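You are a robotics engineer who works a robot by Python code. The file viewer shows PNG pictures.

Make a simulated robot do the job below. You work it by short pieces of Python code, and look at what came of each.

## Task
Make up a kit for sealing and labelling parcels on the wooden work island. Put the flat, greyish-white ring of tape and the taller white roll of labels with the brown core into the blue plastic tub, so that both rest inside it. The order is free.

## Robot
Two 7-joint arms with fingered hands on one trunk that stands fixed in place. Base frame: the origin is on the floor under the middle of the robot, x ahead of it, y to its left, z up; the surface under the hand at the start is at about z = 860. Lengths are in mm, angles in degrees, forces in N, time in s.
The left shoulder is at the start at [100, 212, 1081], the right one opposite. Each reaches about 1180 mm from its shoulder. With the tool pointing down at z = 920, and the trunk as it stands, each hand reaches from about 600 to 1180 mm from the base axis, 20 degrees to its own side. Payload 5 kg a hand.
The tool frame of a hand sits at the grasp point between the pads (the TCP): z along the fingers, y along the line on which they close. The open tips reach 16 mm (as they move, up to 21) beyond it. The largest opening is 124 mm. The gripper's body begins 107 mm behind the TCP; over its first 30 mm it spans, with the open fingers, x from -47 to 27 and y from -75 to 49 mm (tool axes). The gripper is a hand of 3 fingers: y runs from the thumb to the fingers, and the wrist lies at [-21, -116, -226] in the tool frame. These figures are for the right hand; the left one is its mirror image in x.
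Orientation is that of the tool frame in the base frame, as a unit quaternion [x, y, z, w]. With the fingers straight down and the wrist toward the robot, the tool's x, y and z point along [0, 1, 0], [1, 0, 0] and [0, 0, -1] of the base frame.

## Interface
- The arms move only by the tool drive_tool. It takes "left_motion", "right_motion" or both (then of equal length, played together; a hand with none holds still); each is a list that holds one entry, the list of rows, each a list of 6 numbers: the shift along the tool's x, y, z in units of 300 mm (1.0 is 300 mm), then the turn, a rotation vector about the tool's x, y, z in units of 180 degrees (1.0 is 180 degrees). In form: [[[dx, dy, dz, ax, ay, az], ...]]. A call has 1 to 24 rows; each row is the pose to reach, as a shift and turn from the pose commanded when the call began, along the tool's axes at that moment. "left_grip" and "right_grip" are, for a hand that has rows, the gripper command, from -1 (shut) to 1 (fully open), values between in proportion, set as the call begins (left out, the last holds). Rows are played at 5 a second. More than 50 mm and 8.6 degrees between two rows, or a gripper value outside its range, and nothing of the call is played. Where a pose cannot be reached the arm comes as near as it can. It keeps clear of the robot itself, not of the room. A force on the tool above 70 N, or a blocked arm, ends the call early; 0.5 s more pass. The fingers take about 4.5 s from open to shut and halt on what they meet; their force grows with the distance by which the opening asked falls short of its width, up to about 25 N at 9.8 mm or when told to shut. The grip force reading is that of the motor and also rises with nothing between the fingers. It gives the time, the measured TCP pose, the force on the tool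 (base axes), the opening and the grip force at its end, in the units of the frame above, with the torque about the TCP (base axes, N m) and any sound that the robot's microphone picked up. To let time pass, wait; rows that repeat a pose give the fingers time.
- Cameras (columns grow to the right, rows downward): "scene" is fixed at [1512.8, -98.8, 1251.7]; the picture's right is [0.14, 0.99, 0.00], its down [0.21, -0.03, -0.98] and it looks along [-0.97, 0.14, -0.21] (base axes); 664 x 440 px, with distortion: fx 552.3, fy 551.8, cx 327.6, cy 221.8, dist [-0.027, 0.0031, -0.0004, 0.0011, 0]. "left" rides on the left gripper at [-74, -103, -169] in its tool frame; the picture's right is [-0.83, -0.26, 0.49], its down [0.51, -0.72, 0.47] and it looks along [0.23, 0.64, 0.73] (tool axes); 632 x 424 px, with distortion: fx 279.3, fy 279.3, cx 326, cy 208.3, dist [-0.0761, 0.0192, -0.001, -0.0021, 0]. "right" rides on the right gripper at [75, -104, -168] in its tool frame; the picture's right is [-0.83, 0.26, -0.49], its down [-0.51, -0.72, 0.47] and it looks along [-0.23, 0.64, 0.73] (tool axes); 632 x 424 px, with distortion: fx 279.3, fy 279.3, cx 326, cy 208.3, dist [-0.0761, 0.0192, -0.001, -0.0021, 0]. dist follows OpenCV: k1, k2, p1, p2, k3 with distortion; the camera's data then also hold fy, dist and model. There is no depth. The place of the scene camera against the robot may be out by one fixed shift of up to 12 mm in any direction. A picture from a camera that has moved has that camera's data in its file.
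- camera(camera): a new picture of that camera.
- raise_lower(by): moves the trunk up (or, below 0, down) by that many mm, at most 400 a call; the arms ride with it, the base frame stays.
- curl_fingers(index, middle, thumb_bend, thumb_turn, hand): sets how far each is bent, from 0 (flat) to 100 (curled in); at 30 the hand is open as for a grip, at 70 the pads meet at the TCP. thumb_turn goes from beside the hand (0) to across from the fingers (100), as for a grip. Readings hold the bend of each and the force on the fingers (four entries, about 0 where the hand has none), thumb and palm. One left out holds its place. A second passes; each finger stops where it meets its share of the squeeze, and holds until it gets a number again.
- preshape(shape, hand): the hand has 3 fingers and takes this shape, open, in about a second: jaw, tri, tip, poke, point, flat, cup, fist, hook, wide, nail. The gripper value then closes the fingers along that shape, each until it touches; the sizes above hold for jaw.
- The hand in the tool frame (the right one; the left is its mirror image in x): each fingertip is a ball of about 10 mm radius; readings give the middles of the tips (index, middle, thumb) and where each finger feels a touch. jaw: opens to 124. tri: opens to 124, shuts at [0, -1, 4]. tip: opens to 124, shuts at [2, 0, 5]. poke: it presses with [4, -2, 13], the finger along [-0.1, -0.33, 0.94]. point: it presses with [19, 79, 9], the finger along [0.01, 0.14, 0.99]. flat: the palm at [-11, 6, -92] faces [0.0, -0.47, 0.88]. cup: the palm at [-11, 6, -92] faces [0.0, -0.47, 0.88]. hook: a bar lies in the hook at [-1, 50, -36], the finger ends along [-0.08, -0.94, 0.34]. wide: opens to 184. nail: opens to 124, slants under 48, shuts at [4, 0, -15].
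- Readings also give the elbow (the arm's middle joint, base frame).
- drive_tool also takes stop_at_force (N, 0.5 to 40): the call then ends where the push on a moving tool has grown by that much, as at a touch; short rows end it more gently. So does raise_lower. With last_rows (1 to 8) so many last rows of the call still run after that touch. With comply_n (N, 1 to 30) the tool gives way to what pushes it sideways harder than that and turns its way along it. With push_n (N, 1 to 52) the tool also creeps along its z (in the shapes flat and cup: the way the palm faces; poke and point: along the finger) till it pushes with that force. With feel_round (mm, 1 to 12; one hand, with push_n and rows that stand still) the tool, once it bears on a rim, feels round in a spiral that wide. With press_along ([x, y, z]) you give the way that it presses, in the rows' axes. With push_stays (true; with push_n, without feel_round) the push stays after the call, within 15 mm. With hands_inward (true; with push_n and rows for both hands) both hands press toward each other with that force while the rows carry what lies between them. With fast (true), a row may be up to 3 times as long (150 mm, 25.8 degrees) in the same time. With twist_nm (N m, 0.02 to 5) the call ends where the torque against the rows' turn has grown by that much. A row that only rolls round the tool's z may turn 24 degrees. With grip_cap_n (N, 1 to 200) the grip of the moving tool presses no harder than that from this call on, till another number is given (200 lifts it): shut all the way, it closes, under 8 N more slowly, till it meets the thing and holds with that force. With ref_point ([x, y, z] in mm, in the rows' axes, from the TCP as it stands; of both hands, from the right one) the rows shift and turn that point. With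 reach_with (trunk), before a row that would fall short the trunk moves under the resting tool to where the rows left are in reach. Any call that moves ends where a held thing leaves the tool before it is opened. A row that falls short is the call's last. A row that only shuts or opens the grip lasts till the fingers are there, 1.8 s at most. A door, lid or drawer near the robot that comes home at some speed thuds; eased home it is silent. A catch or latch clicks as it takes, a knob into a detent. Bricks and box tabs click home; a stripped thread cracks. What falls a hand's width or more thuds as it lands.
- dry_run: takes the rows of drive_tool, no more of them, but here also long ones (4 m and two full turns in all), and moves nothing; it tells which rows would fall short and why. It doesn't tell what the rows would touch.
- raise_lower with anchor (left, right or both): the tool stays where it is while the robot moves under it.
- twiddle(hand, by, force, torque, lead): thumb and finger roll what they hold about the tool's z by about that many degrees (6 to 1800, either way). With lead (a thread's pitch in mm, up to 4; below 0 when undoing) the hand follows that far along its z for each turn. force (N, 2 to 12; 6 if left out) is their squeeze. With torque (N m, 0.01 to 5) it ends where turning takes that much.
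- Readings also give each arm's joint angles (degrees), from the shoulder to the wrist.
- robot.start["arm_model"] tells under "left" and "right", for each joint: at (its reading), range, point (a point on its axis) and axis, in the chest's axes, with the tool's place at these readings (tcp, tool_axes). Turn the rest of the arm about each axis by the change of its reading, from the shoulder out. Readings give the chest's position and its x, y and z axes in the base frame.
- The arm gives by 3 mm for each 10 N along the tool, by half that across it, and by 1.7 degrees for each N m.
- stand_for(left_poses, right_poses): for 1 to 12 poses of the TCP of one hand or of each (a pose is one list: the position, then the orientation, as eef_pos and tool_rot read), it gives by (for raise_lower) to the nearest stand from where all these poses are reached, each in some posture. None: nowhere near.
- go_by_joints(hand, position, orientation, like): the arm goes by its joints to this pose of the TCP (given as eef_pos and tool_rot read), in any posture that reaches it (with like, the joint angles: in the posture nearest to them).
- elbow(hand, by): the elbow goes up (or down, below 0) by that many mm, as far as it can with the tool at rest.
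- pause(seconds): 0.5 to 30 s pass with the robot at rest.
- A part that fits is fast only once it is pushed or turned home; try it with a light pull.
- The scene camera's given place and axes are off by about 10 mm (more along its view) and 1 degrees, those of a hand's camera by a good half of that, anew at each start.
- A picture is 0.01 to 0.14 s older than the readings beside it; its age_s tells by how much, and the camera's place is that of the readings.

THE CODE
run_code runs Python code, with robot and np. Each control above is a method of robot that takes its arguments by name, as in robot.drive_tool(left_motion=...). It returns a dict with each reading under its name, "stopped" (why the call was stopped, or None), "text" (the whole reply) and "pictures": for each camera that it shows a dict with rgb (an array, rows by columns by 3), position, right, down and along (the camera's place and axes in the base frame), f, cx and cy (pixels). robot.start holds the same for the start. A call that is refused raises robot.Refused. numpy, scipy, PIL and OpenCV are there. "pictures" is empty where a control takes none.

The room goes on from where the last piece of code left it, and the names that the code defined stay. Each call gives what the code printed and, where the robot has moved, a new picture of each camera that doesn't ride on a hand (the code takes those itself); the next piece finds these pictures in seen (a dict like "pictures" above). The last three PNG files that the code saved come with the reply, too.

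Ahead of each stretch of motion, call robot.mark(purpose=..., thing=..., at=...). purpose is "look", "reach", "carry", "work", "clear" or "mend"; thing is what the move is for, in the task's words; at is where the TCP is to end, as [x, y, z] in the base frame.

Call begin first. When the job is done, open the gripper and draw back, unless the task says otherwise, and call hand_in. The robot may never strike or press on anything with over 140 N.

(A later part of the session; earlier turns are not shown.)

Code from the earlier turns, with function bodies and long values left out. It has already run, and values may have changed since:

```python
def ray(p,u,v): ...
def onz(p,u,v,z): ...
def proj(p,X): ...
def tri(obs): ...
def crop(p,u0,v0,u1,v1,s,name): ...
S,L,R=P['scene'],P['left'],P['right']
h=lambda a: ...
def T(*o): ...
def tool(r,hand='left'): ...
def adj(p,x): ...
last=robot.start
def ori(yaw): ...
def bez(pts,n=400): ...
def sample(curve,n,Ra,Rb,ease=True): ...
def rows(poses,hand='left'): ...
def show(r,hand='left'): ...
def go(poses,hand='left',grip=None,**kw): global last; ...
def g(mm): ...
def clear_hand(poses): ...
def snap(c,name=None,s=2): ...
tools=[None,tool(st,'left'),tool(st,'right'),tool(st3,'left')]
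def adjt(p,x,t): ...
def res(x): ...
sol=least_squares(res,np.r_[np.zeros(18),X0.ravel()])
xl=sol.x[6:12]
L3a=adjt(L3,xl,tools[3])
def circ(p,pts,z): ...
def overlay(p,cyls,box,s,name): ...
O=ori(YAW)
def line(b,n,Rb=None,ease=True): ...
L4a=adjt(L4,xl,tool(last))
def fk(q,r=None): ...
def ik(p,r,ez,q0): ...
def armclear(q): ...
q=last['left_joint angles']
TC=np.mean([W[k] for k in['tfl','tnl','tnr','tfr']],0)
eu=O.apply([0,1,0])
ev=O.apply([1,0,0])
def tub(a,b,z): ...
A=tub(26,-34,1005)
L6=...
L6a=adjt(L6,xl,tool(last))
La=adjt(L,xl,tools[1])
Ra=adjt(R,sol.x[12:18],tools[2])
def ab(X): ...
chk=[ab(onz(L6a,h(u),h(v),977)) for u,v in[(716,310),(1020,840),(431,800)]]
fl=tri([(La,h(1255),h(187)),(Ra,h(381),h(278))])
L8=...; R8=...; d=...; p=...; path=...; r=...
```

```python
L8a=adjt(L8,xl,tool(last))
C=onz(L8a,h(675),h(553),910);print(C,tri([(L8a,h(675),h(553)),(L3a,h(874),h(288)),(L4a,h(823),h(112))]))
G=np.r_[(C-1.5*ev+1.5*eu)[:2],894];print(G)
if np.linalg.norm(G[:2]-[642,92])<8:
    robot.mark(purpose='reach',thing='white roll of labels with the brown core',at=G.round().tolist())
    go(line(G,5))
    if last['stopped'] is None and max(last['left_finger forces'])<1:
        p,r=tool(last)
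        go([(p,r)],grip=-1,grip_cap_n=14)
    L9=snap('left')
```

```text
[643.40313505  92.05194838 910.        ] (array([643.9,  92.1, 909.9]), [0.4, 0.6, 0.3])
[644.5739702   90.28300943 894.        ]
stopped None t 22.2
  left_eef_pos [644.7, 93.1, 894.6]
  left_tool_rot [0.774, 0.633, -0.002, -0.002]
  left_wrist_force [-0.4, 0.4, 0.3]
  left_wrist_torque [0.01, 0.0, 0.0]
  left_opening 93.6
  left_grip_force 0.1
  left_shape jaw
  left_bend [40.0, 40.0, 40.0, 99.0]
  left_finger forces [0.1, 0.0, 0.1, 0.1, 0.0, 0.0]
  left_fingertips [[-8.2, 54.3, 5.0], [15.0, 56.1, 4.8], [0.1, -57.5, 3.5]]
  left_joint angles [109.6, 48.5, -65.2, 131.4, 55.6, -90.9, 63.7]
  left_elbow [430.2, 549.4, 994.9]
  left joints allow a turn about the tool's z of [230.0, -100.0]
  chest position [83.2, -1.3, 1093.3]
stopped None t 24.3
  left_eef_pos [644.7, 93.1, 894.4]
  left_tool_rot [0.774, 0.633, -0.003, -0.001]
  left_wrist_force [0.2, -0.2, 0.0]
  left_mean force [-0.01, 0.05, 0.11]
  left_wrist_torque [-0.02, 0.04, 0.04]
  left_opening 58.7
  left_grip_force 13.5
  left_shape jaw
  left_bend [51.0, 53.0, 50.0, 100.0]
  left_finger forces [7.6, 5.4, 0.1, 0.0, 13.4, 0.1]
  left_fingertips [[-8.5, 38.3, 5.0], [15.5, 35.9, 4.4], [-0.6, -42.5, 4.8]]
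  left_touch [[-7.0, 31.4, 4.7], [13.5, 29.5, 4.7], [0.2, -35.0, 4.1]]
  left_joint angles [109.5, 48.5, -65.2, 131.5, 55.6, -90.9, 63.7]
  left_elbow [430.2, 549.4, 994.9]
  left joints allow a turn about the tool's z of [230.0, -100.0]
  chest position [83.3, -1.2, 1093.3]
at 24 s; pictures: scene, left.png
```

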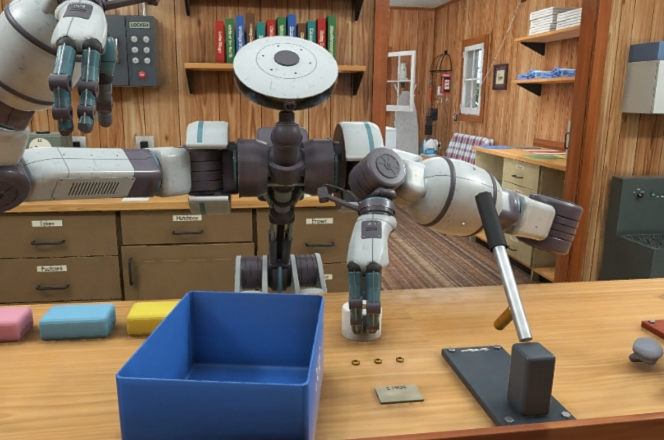

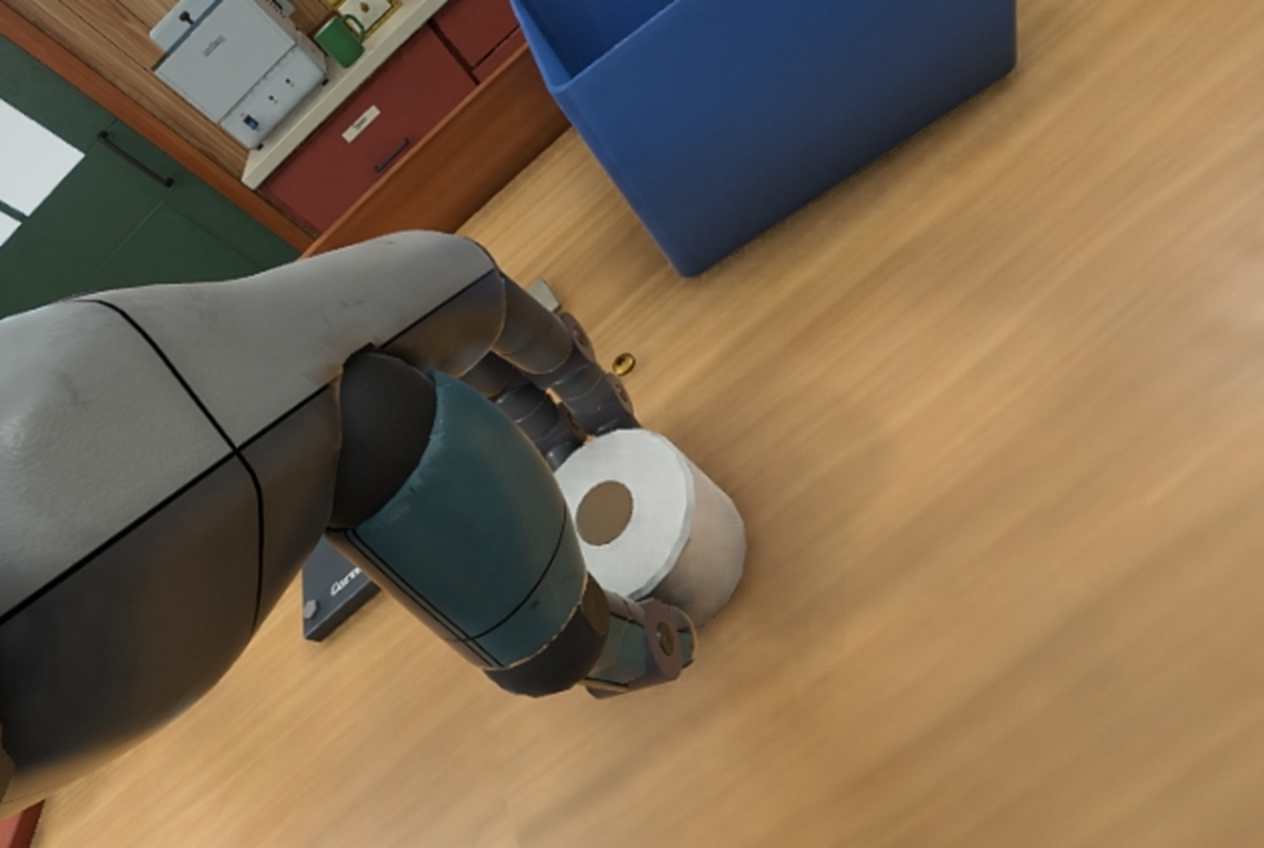

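```python
print('ring in tub',ab(onz(adjt(R8,sol.x[12:18],tool(last,'right')),h(405),h(395),878)))
p,r=tool(last);A=tub(-27,30,1015);q=last['left_joint angles']
path=sample(bez([p,p+[0,0,150],[700,30,1100],A+[-10,8,85],A]),13,r,O)
print([(tuple(map(float,ab(pp))),round(pp[2])) for pp,rr in path]);print(clear_hand(path))
print([min(armclear(ik(pp,rr,ez,q))[0] for ez in(1030,1080,1130)) for pp,rr in path])
d=robot.dry_run(left_motion=rows(path+[(tub(-27,30,896),O)]))['text'];print(d)
if 'every row is in reach' in d:
    robot.mark(purpose='carry',thing='white roll of labels with the brown core',at=tub(-27,30,898).round().tolist())
    go(path)
    print(armclear(last['left_joint angles']))
    L10=snap('left');R10=snap('right')
```

```text
ring in tub (np.float64(23.5), np.float64(-31.7))
[((-265.5, 155.9), 909), ((-263.3, 154.3), 937), ((-256.5, 149.7), 972), ((-243.7, 141.5), 1005), ((-224.3, 129.8), 1032), ((-199.1, 115.4), 1054), ((-170.1, 99.7), 1068), ((-138.9, 83.5), 1075), ((-106.8, 67.5), 1075), ((-75.1, 52.3), 1068), ((-46.5, 39.0), 1051), ((-30.6, 31.7), 1029), ((-27.0, 30.0), 1015)]
[112, 113, 118, 127, 138, 153, 169, 185, 201, 220, 238, 249, 251]
[222, 220, 217, 209, 194, 175, 155, 137, 123, 114, 110, 104, 103]
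every row is in reach
left fingertips at the last pose, as now bent (base frame): [[890.0, -97.0, 892.0], [892.0, -71.0, 893.0], [812.0, -71.0, 893.0]]
stopped None t 27.4
  left_eef_pos [852.4, -79.9, 1017.3]
  left_tool_rot [0.775, 0.632, 0.002, -0.001]
  left_wrist_force [0.2, -0.2, -1.5]
  left_wrist_torque [0.03, 0.01, -0.04]
  left_opening 58.2
  left_grip_force 13.7
  left_shape jaw
  left_bend [51.0, 53.0, 50.0, 100.0]
  left_finger forces [7.6, 5.3, 0.0, 0.1, 13.5, 0.0]
  left_fingertips [[-8.5, 38.3, 5.0], [15.5, 35.9, 4.4], [-0.6, -42.5, 4.8]]
  left_touch [[-6.4, 32.0, 5.0], [12.9, 28.5, 4.8], [-0.2, -35.1, 3.5]]
  left_joint angles [124.4, 18.8, -67.4, 88.9, 56.7, -90.1, 51.4]
  left_elbow [563.1, 333.3, 1079.9]
  left joints allow a turn about the tool's z of [130.0, -130.0]
  chest position [83.1, -1.1, 1093.5]
(104, 300, [563.0, 333.0, 1079.0])
at 27 s; pictures: scene, left.png, right.png
```

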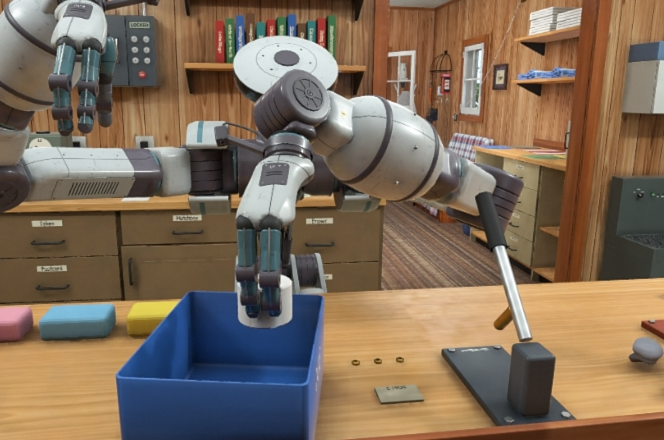

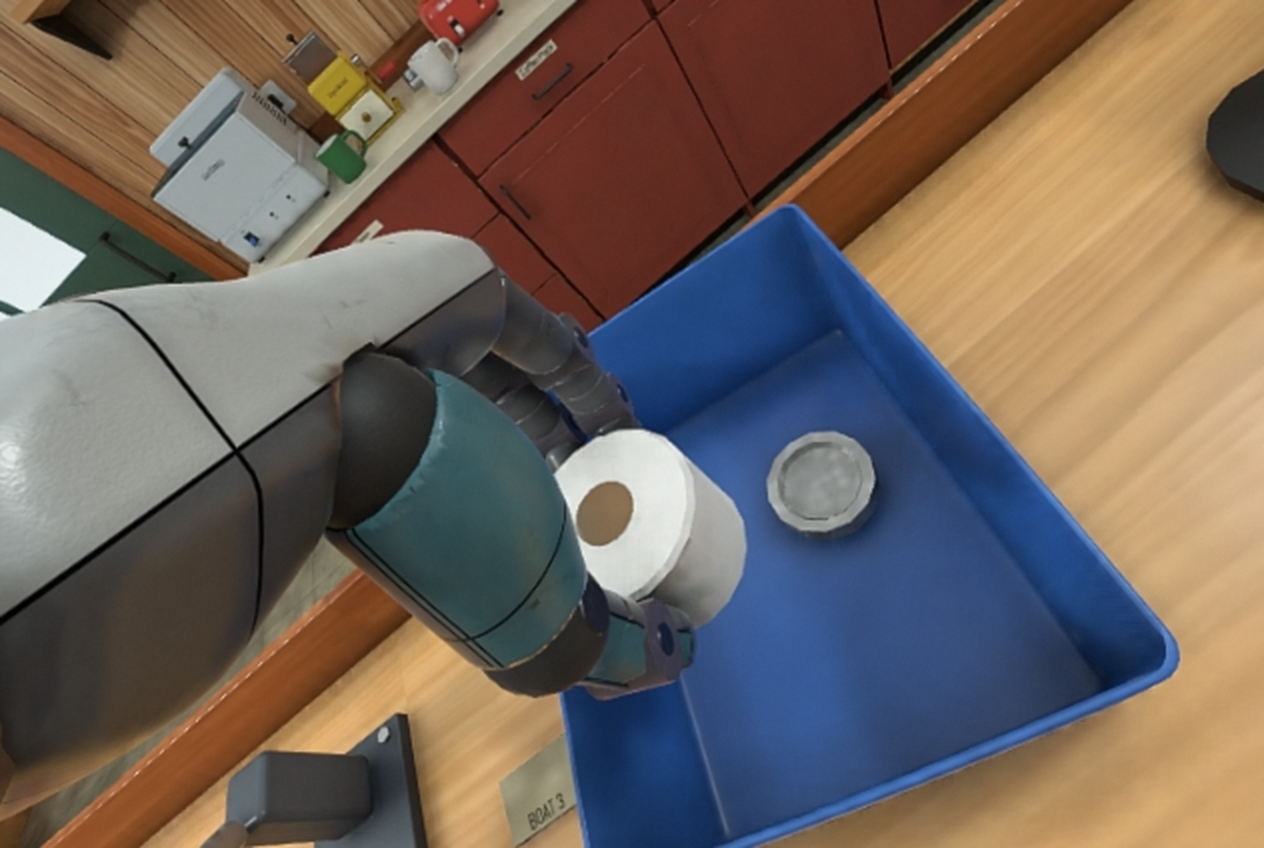

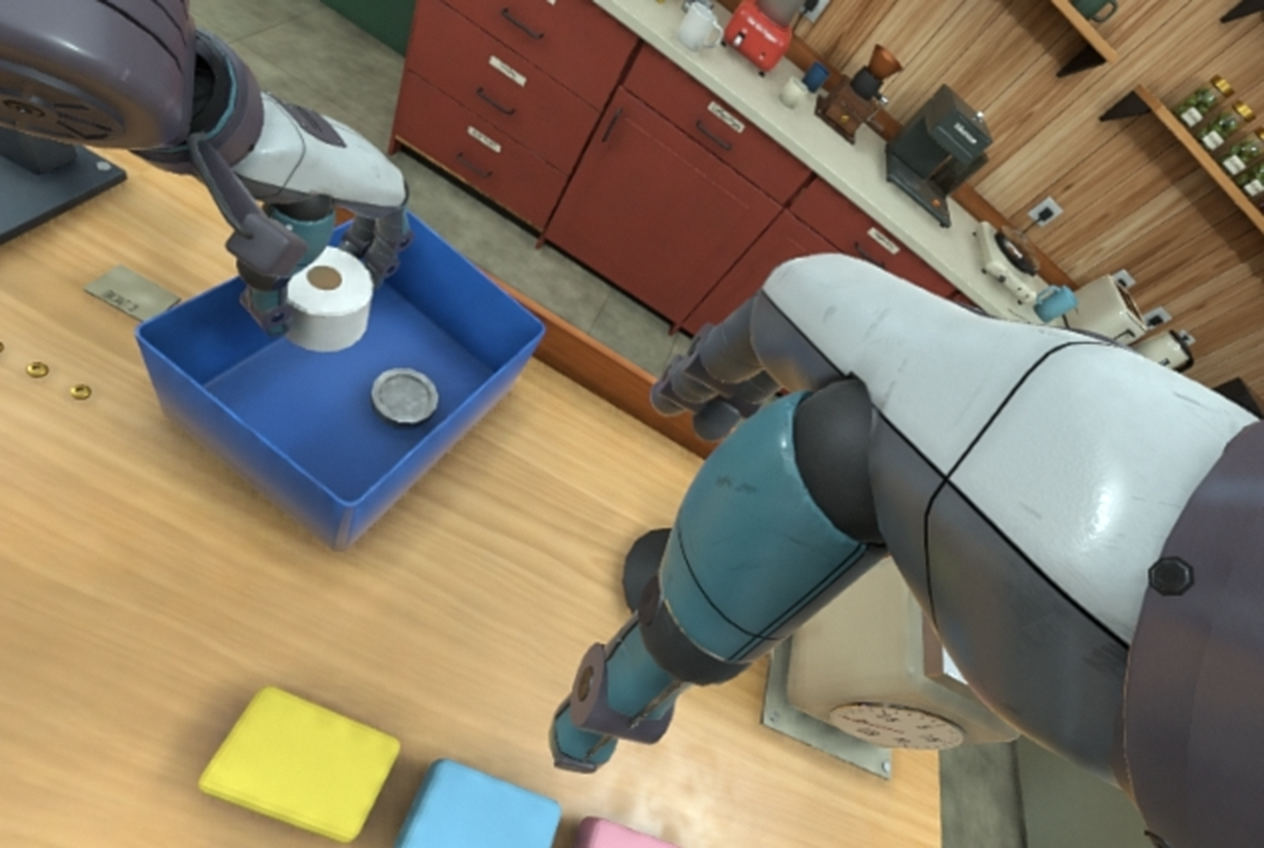

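```python
L10a=adjt(L10,xl,tool(last));print(ab(onz(L10a,h(821),h(483),878)),ab(onz(L10a,h(800),h(815),977)))
go(line(tub(-27,30,907),6))
if last['stopped'] is None and np.linalg.norm(last['left_wrist_force'])<3.5:
    go(line(tub(-27,30,893),4),stop_at_force=2.5)
L11=snap('left')
```

```text
(np.float64(19.7), np.float64(-34.0)) (np.float64(-128.9), np.float64(16.8))
stopped None t 29.0
  left_eef_pos [855.1, -77.9, 904.7]
  left_tool_rot [0.775, 0.632, 0.002, 0.0]
  left_wrist_force [0.5, -0.2, -0.6]
  left_wrist_torque [-0.01, -0.01, 0.04]
  left_opening 58.2
  left_grip_force 13.3
  left_shape jaw
  left_bend [51.0, 53.0, 50.0, 100.0]
  left_finger forces [7.5, 5.4, 0.0, 0.0, 13.5, 0.1]
  left_fingertips [[-8.5, 38.3, 5.0], [15.5, 35.9, 4.4], [-0.6, -42.5, 4.8]]
  left_touch [[-7.5, 32.6, 5.1], [12.9, 29.0, 5.3], [-0.1, -35.3, 4.7]]
  left_joint angles [117.2, 20.8, -71.6, 91.9, 50.8, -83.9, 54.4]
  left_elbow [554.0, 348.8, 1021.9]
  left joints allow a turn about the tool's z of [140.0, -140.0]
  chest position [83.0, -0.6, 1094.0]
stopped stopped in row 4 (left hand): the force on the tool changed by as much as was asked; the commanded pose now lies on the row's line, as far along as the tool got t 30.4
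  left_eef_pos [854.0, -78.8, 899.3]
  left_tool_rot [0.775, 0.632, 0.002, 0.0]
  left_wrist_force [0.4, 0.3, -1.9]
  left_wrist_torque [-0.01, 0.01, 0.01]
  left_opening 57.5
  left_grip_force 13.7
  left_shape jaw
  left_bend [51.0, 53.0, 51.0, 100.0]
  left_finger forces [8.4, 6.3, 0.0, 0.0, 13.7, 0.0]
  left_fingertips [[-8.9, 39.0, 5.3], [15.6, 36.5, 4.6], [-0.6, -42.5, 4.8]]
  left_touch [[-5.8, 32.0, 5.6], [13.0, 29.6, 4.1], [-0.7, -35.7, 3.9]]
  left_joint angles [116.6, 20.8, -71.6, 92.1, 50.3, -83.8, 54.5]
  left_elbow [554.0, 347.6, 1015.9]
  left joints allow a turn about the tool's z of [150.0, -140.0]
  chest position [82.9, -0.5, 1094.0]
at 30 s; pictures: scene, left.png
```

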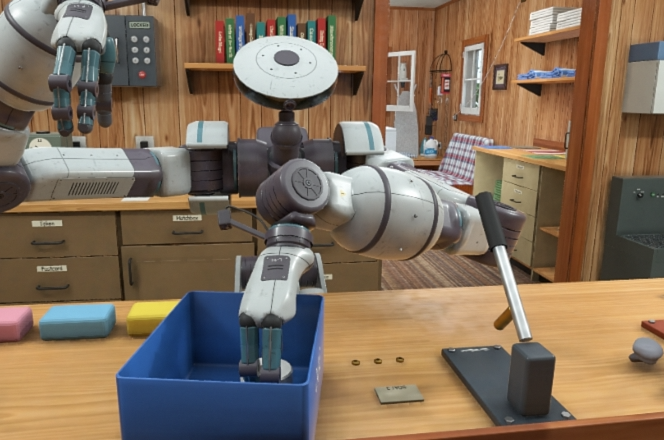

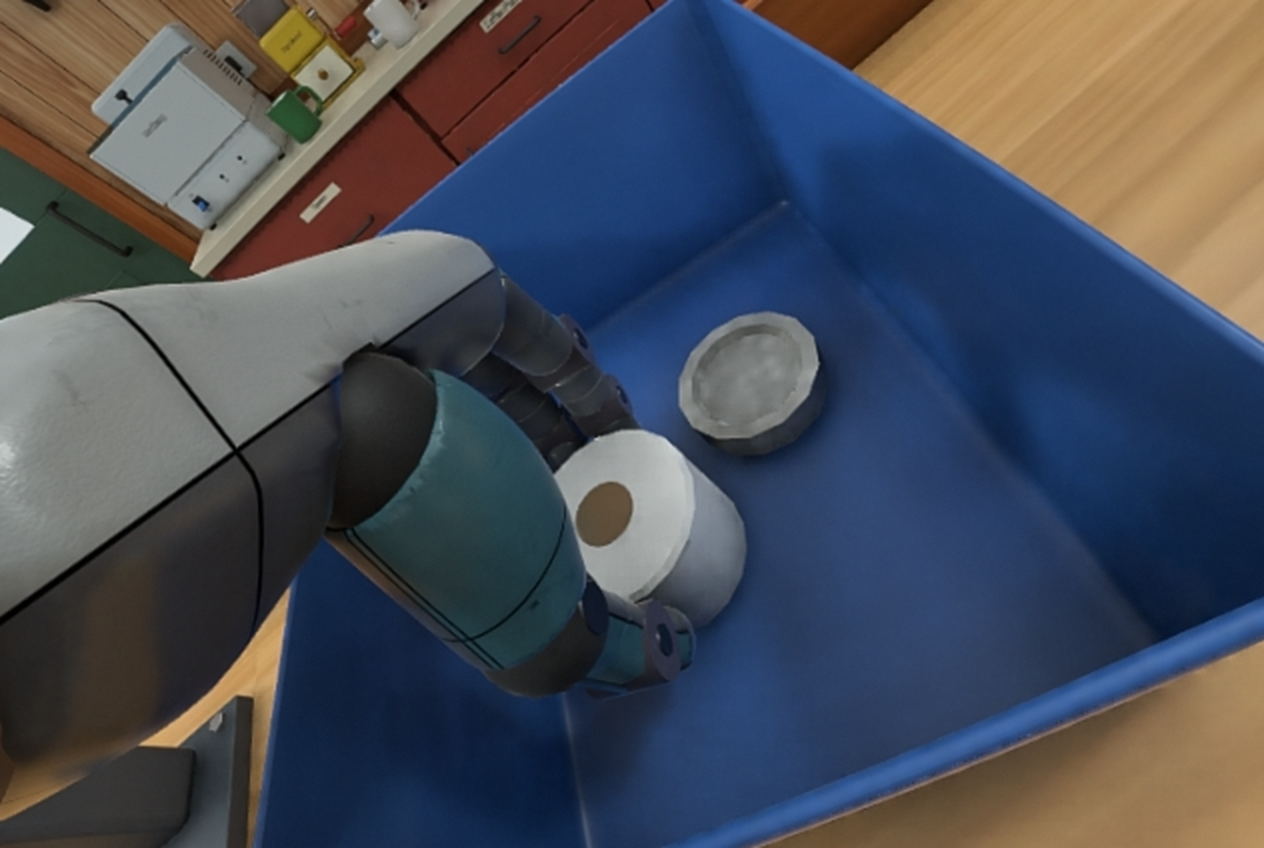

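```python
p,r=tool(last);E=np.array([770.,-20,1090])
robot.mark(purpose='clear',thing='white roll of labels with the brown core',at=E.tolist())
go([(p-[0,0,.7],r)],grip=g(90))
if last['left_opening']>78:
    p,r=tool(last)
    path=sample(np.vstack([bez([p,p+[0,0,80]]),bez([p+[0,0,80],p+[0,0,175],E])[1:]]),9,r,O)
    d=robot.dry_run(left_motion=rows(path))['text'];print(d)
    print([(tuple(map(float,ab(pp))),round(pp[2])) for pp,rr in path])
    if 'every row is in reach' in d:
        go(path,grip=1)
L12=snap('left');R12=snap('right');S12=snap('scene')
```

```text
stopped None t 31.9
  left_eef_pos [853.2, -77.5, 897.7]
  left_tool_rot [0.775, 0.632, 0.002, 0.0]
  left_wrist_force [0.3, 0.3, 0.1]
  left_wrist_torque [0.02, 0.04, -0.01]
  left_opening 91.5
  left_grip_force 0.1
  left_shape jaw
  left_bend [41.0, 41.0, 41.0, 99.0]
  left_finger forces [0.0, 0.0, 0.0, 0.0, 0.1, 0.0]
  left_fingertips [[-8.8, 54.0, 5.4], [16.4, 53.6, 5.8], [-0.5, -57.6, 4.3]]
  left_joint angles [116.5, 20.8, -71.7, 92.1, 50.2, -83.7, 54.6]
  left_elbow [554.0, 347.6, 1015.9]
  left joints allow a turn about the tool's z of [150.0, -140.0]
  chest position [82.8, -0.5, 1094.0]
every row is in reach
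left fingertips at the last pose, as now bent (base frame): [[822.0, -40.0, 1085.0], [827.0, -16.0, 1084.0], [715.0, -10.0, 1086.0]]
[((-27.4, 30.5), 911), ((-27.4, 30.5), 938), ((-27.4, 30.5), 971), ((-29.5, 31.4), 1005), ((-39.5, 35.7), 1036), ((-58.8, 43.9), 1062), ((-85.0, 55.1), 1079), ((-108.4, 65.1), 1087), ((-120.4, 70.2), 1090)]
stopped None t 34.7
  left_eef_pos [769.8, -21.4, 1092.5]
  left_tool_rot [0.775, 0.632, -0.004, 0.0]
  left_wrist_force [-0.7, 0.0, -0.1]
  left_wrist_torque [-0.03, 0.01, -0.03]
  left_opening 116.8
  left_grip_force 0.1
  left_shape jaw
  left_bend [30.0, 30.0, 33.0, 97.0]
  left_finger forces [0.1, 0.0, 0.0, 0.0, 0.0, 0.1]
  left_fingertips [[-8.8, 70.9, 4.0], [15.7, 71.4, 4.3], [0.2, -73.2, 2.1]]
  left_joint angles [127.9, 26.3, -62.1, 101.6, 64.2, -98.7, 55.1]
  left_elbow [544.2, 396.7, 1109.8]
  left joints allow a turn about the tool's z of [170.0, -150.0]
  chest position [83.2, -0.5, 1093.5]
at 37 s; pictures: scene, left.png, right.png, scene.png
```

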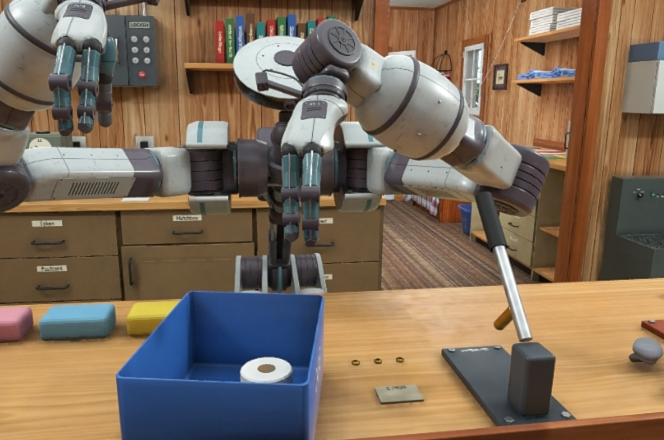

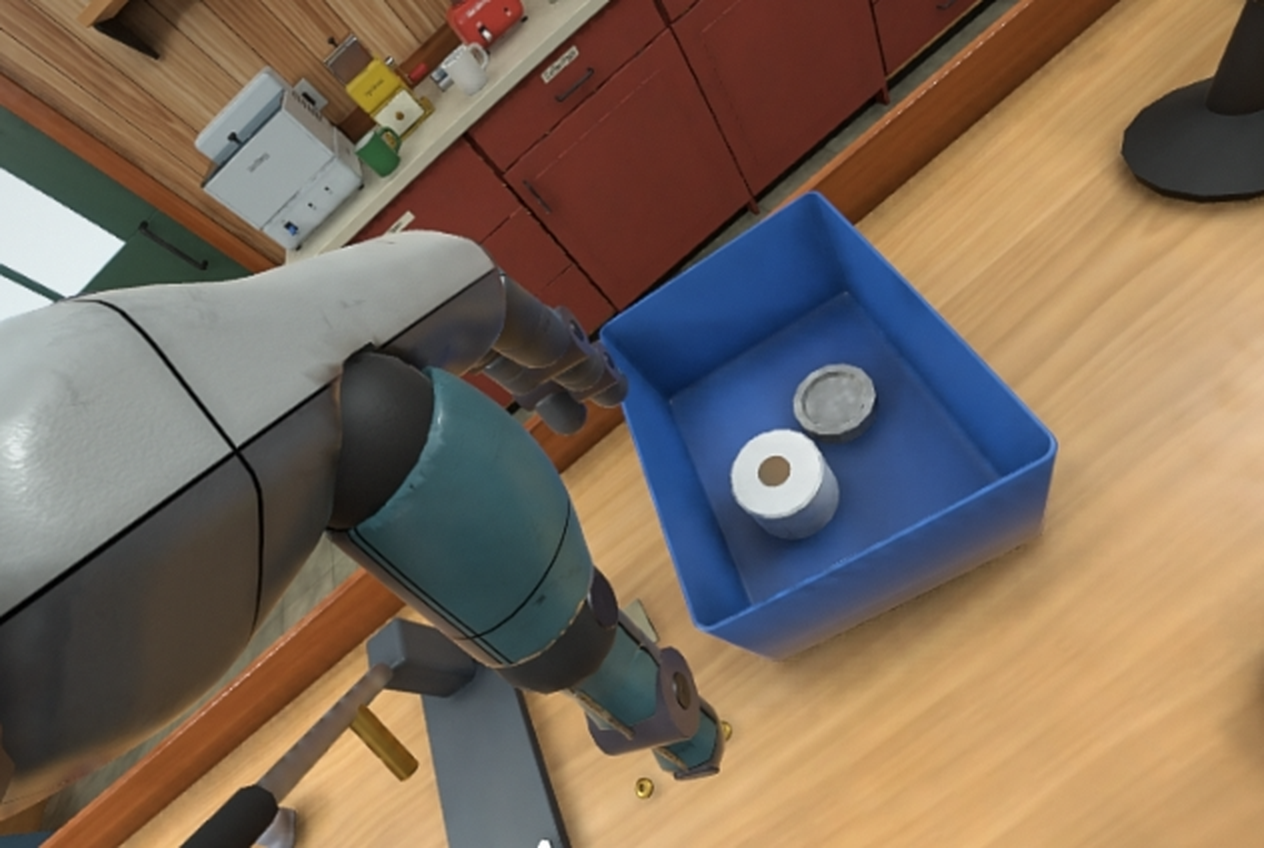

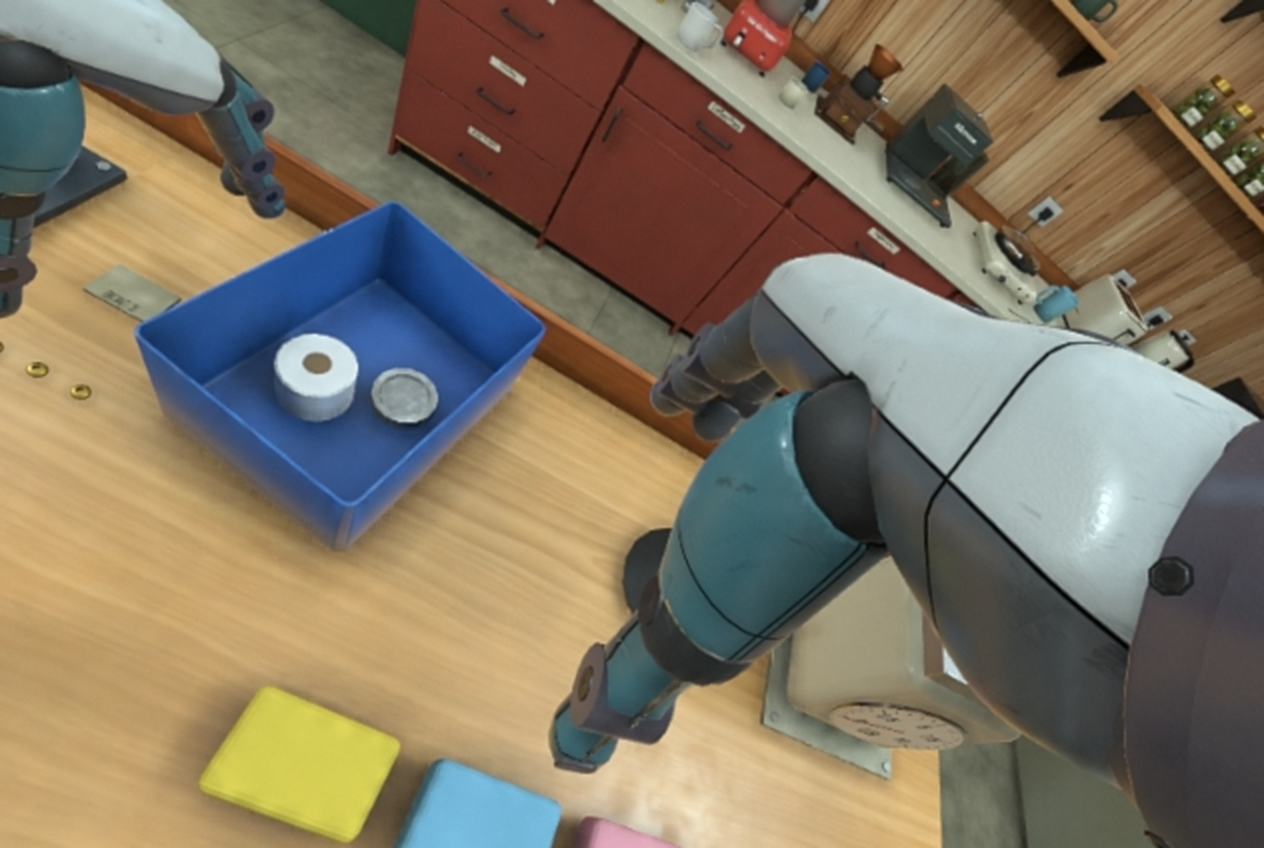

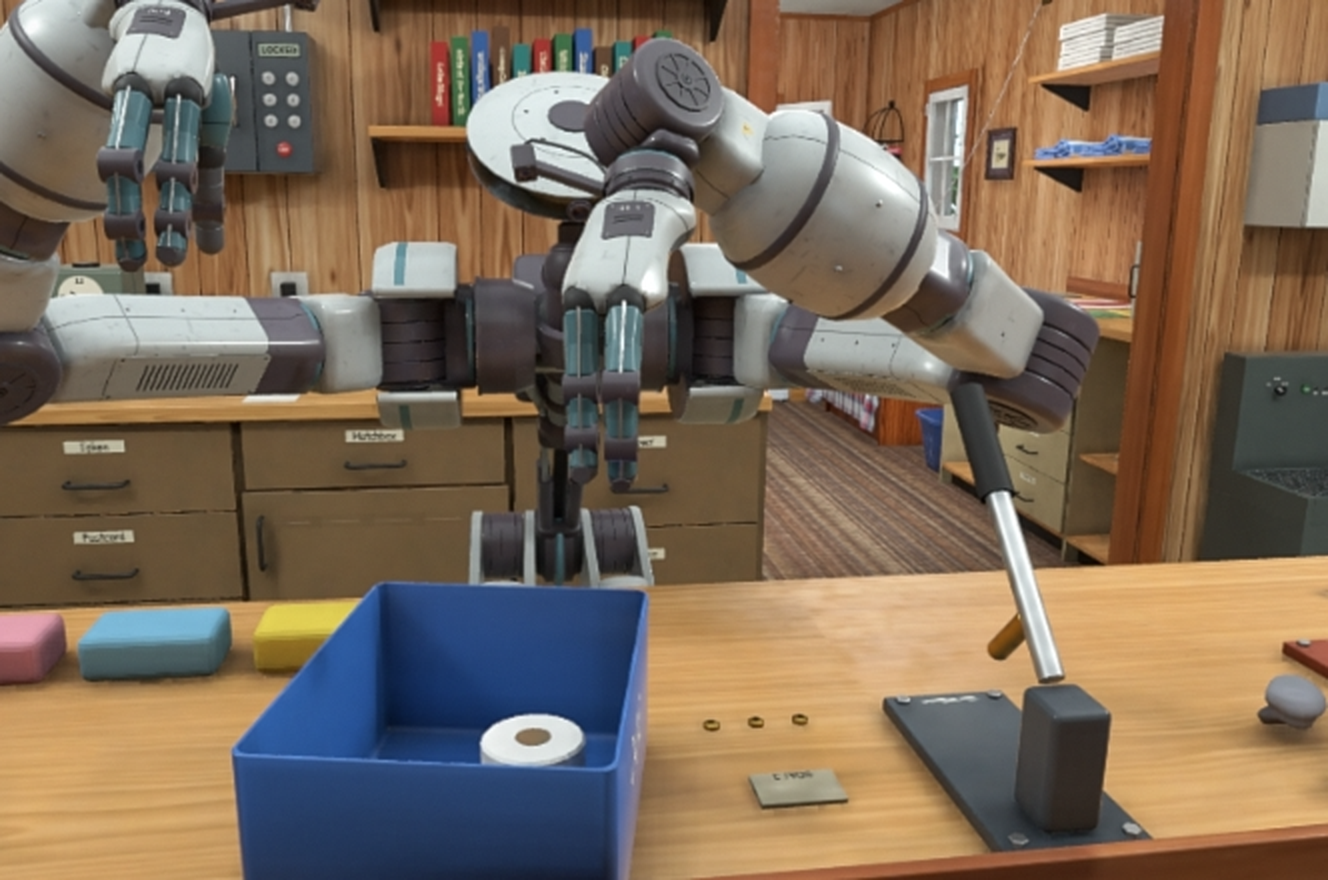

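Request:
hand_in()

```text
Handed in.
```

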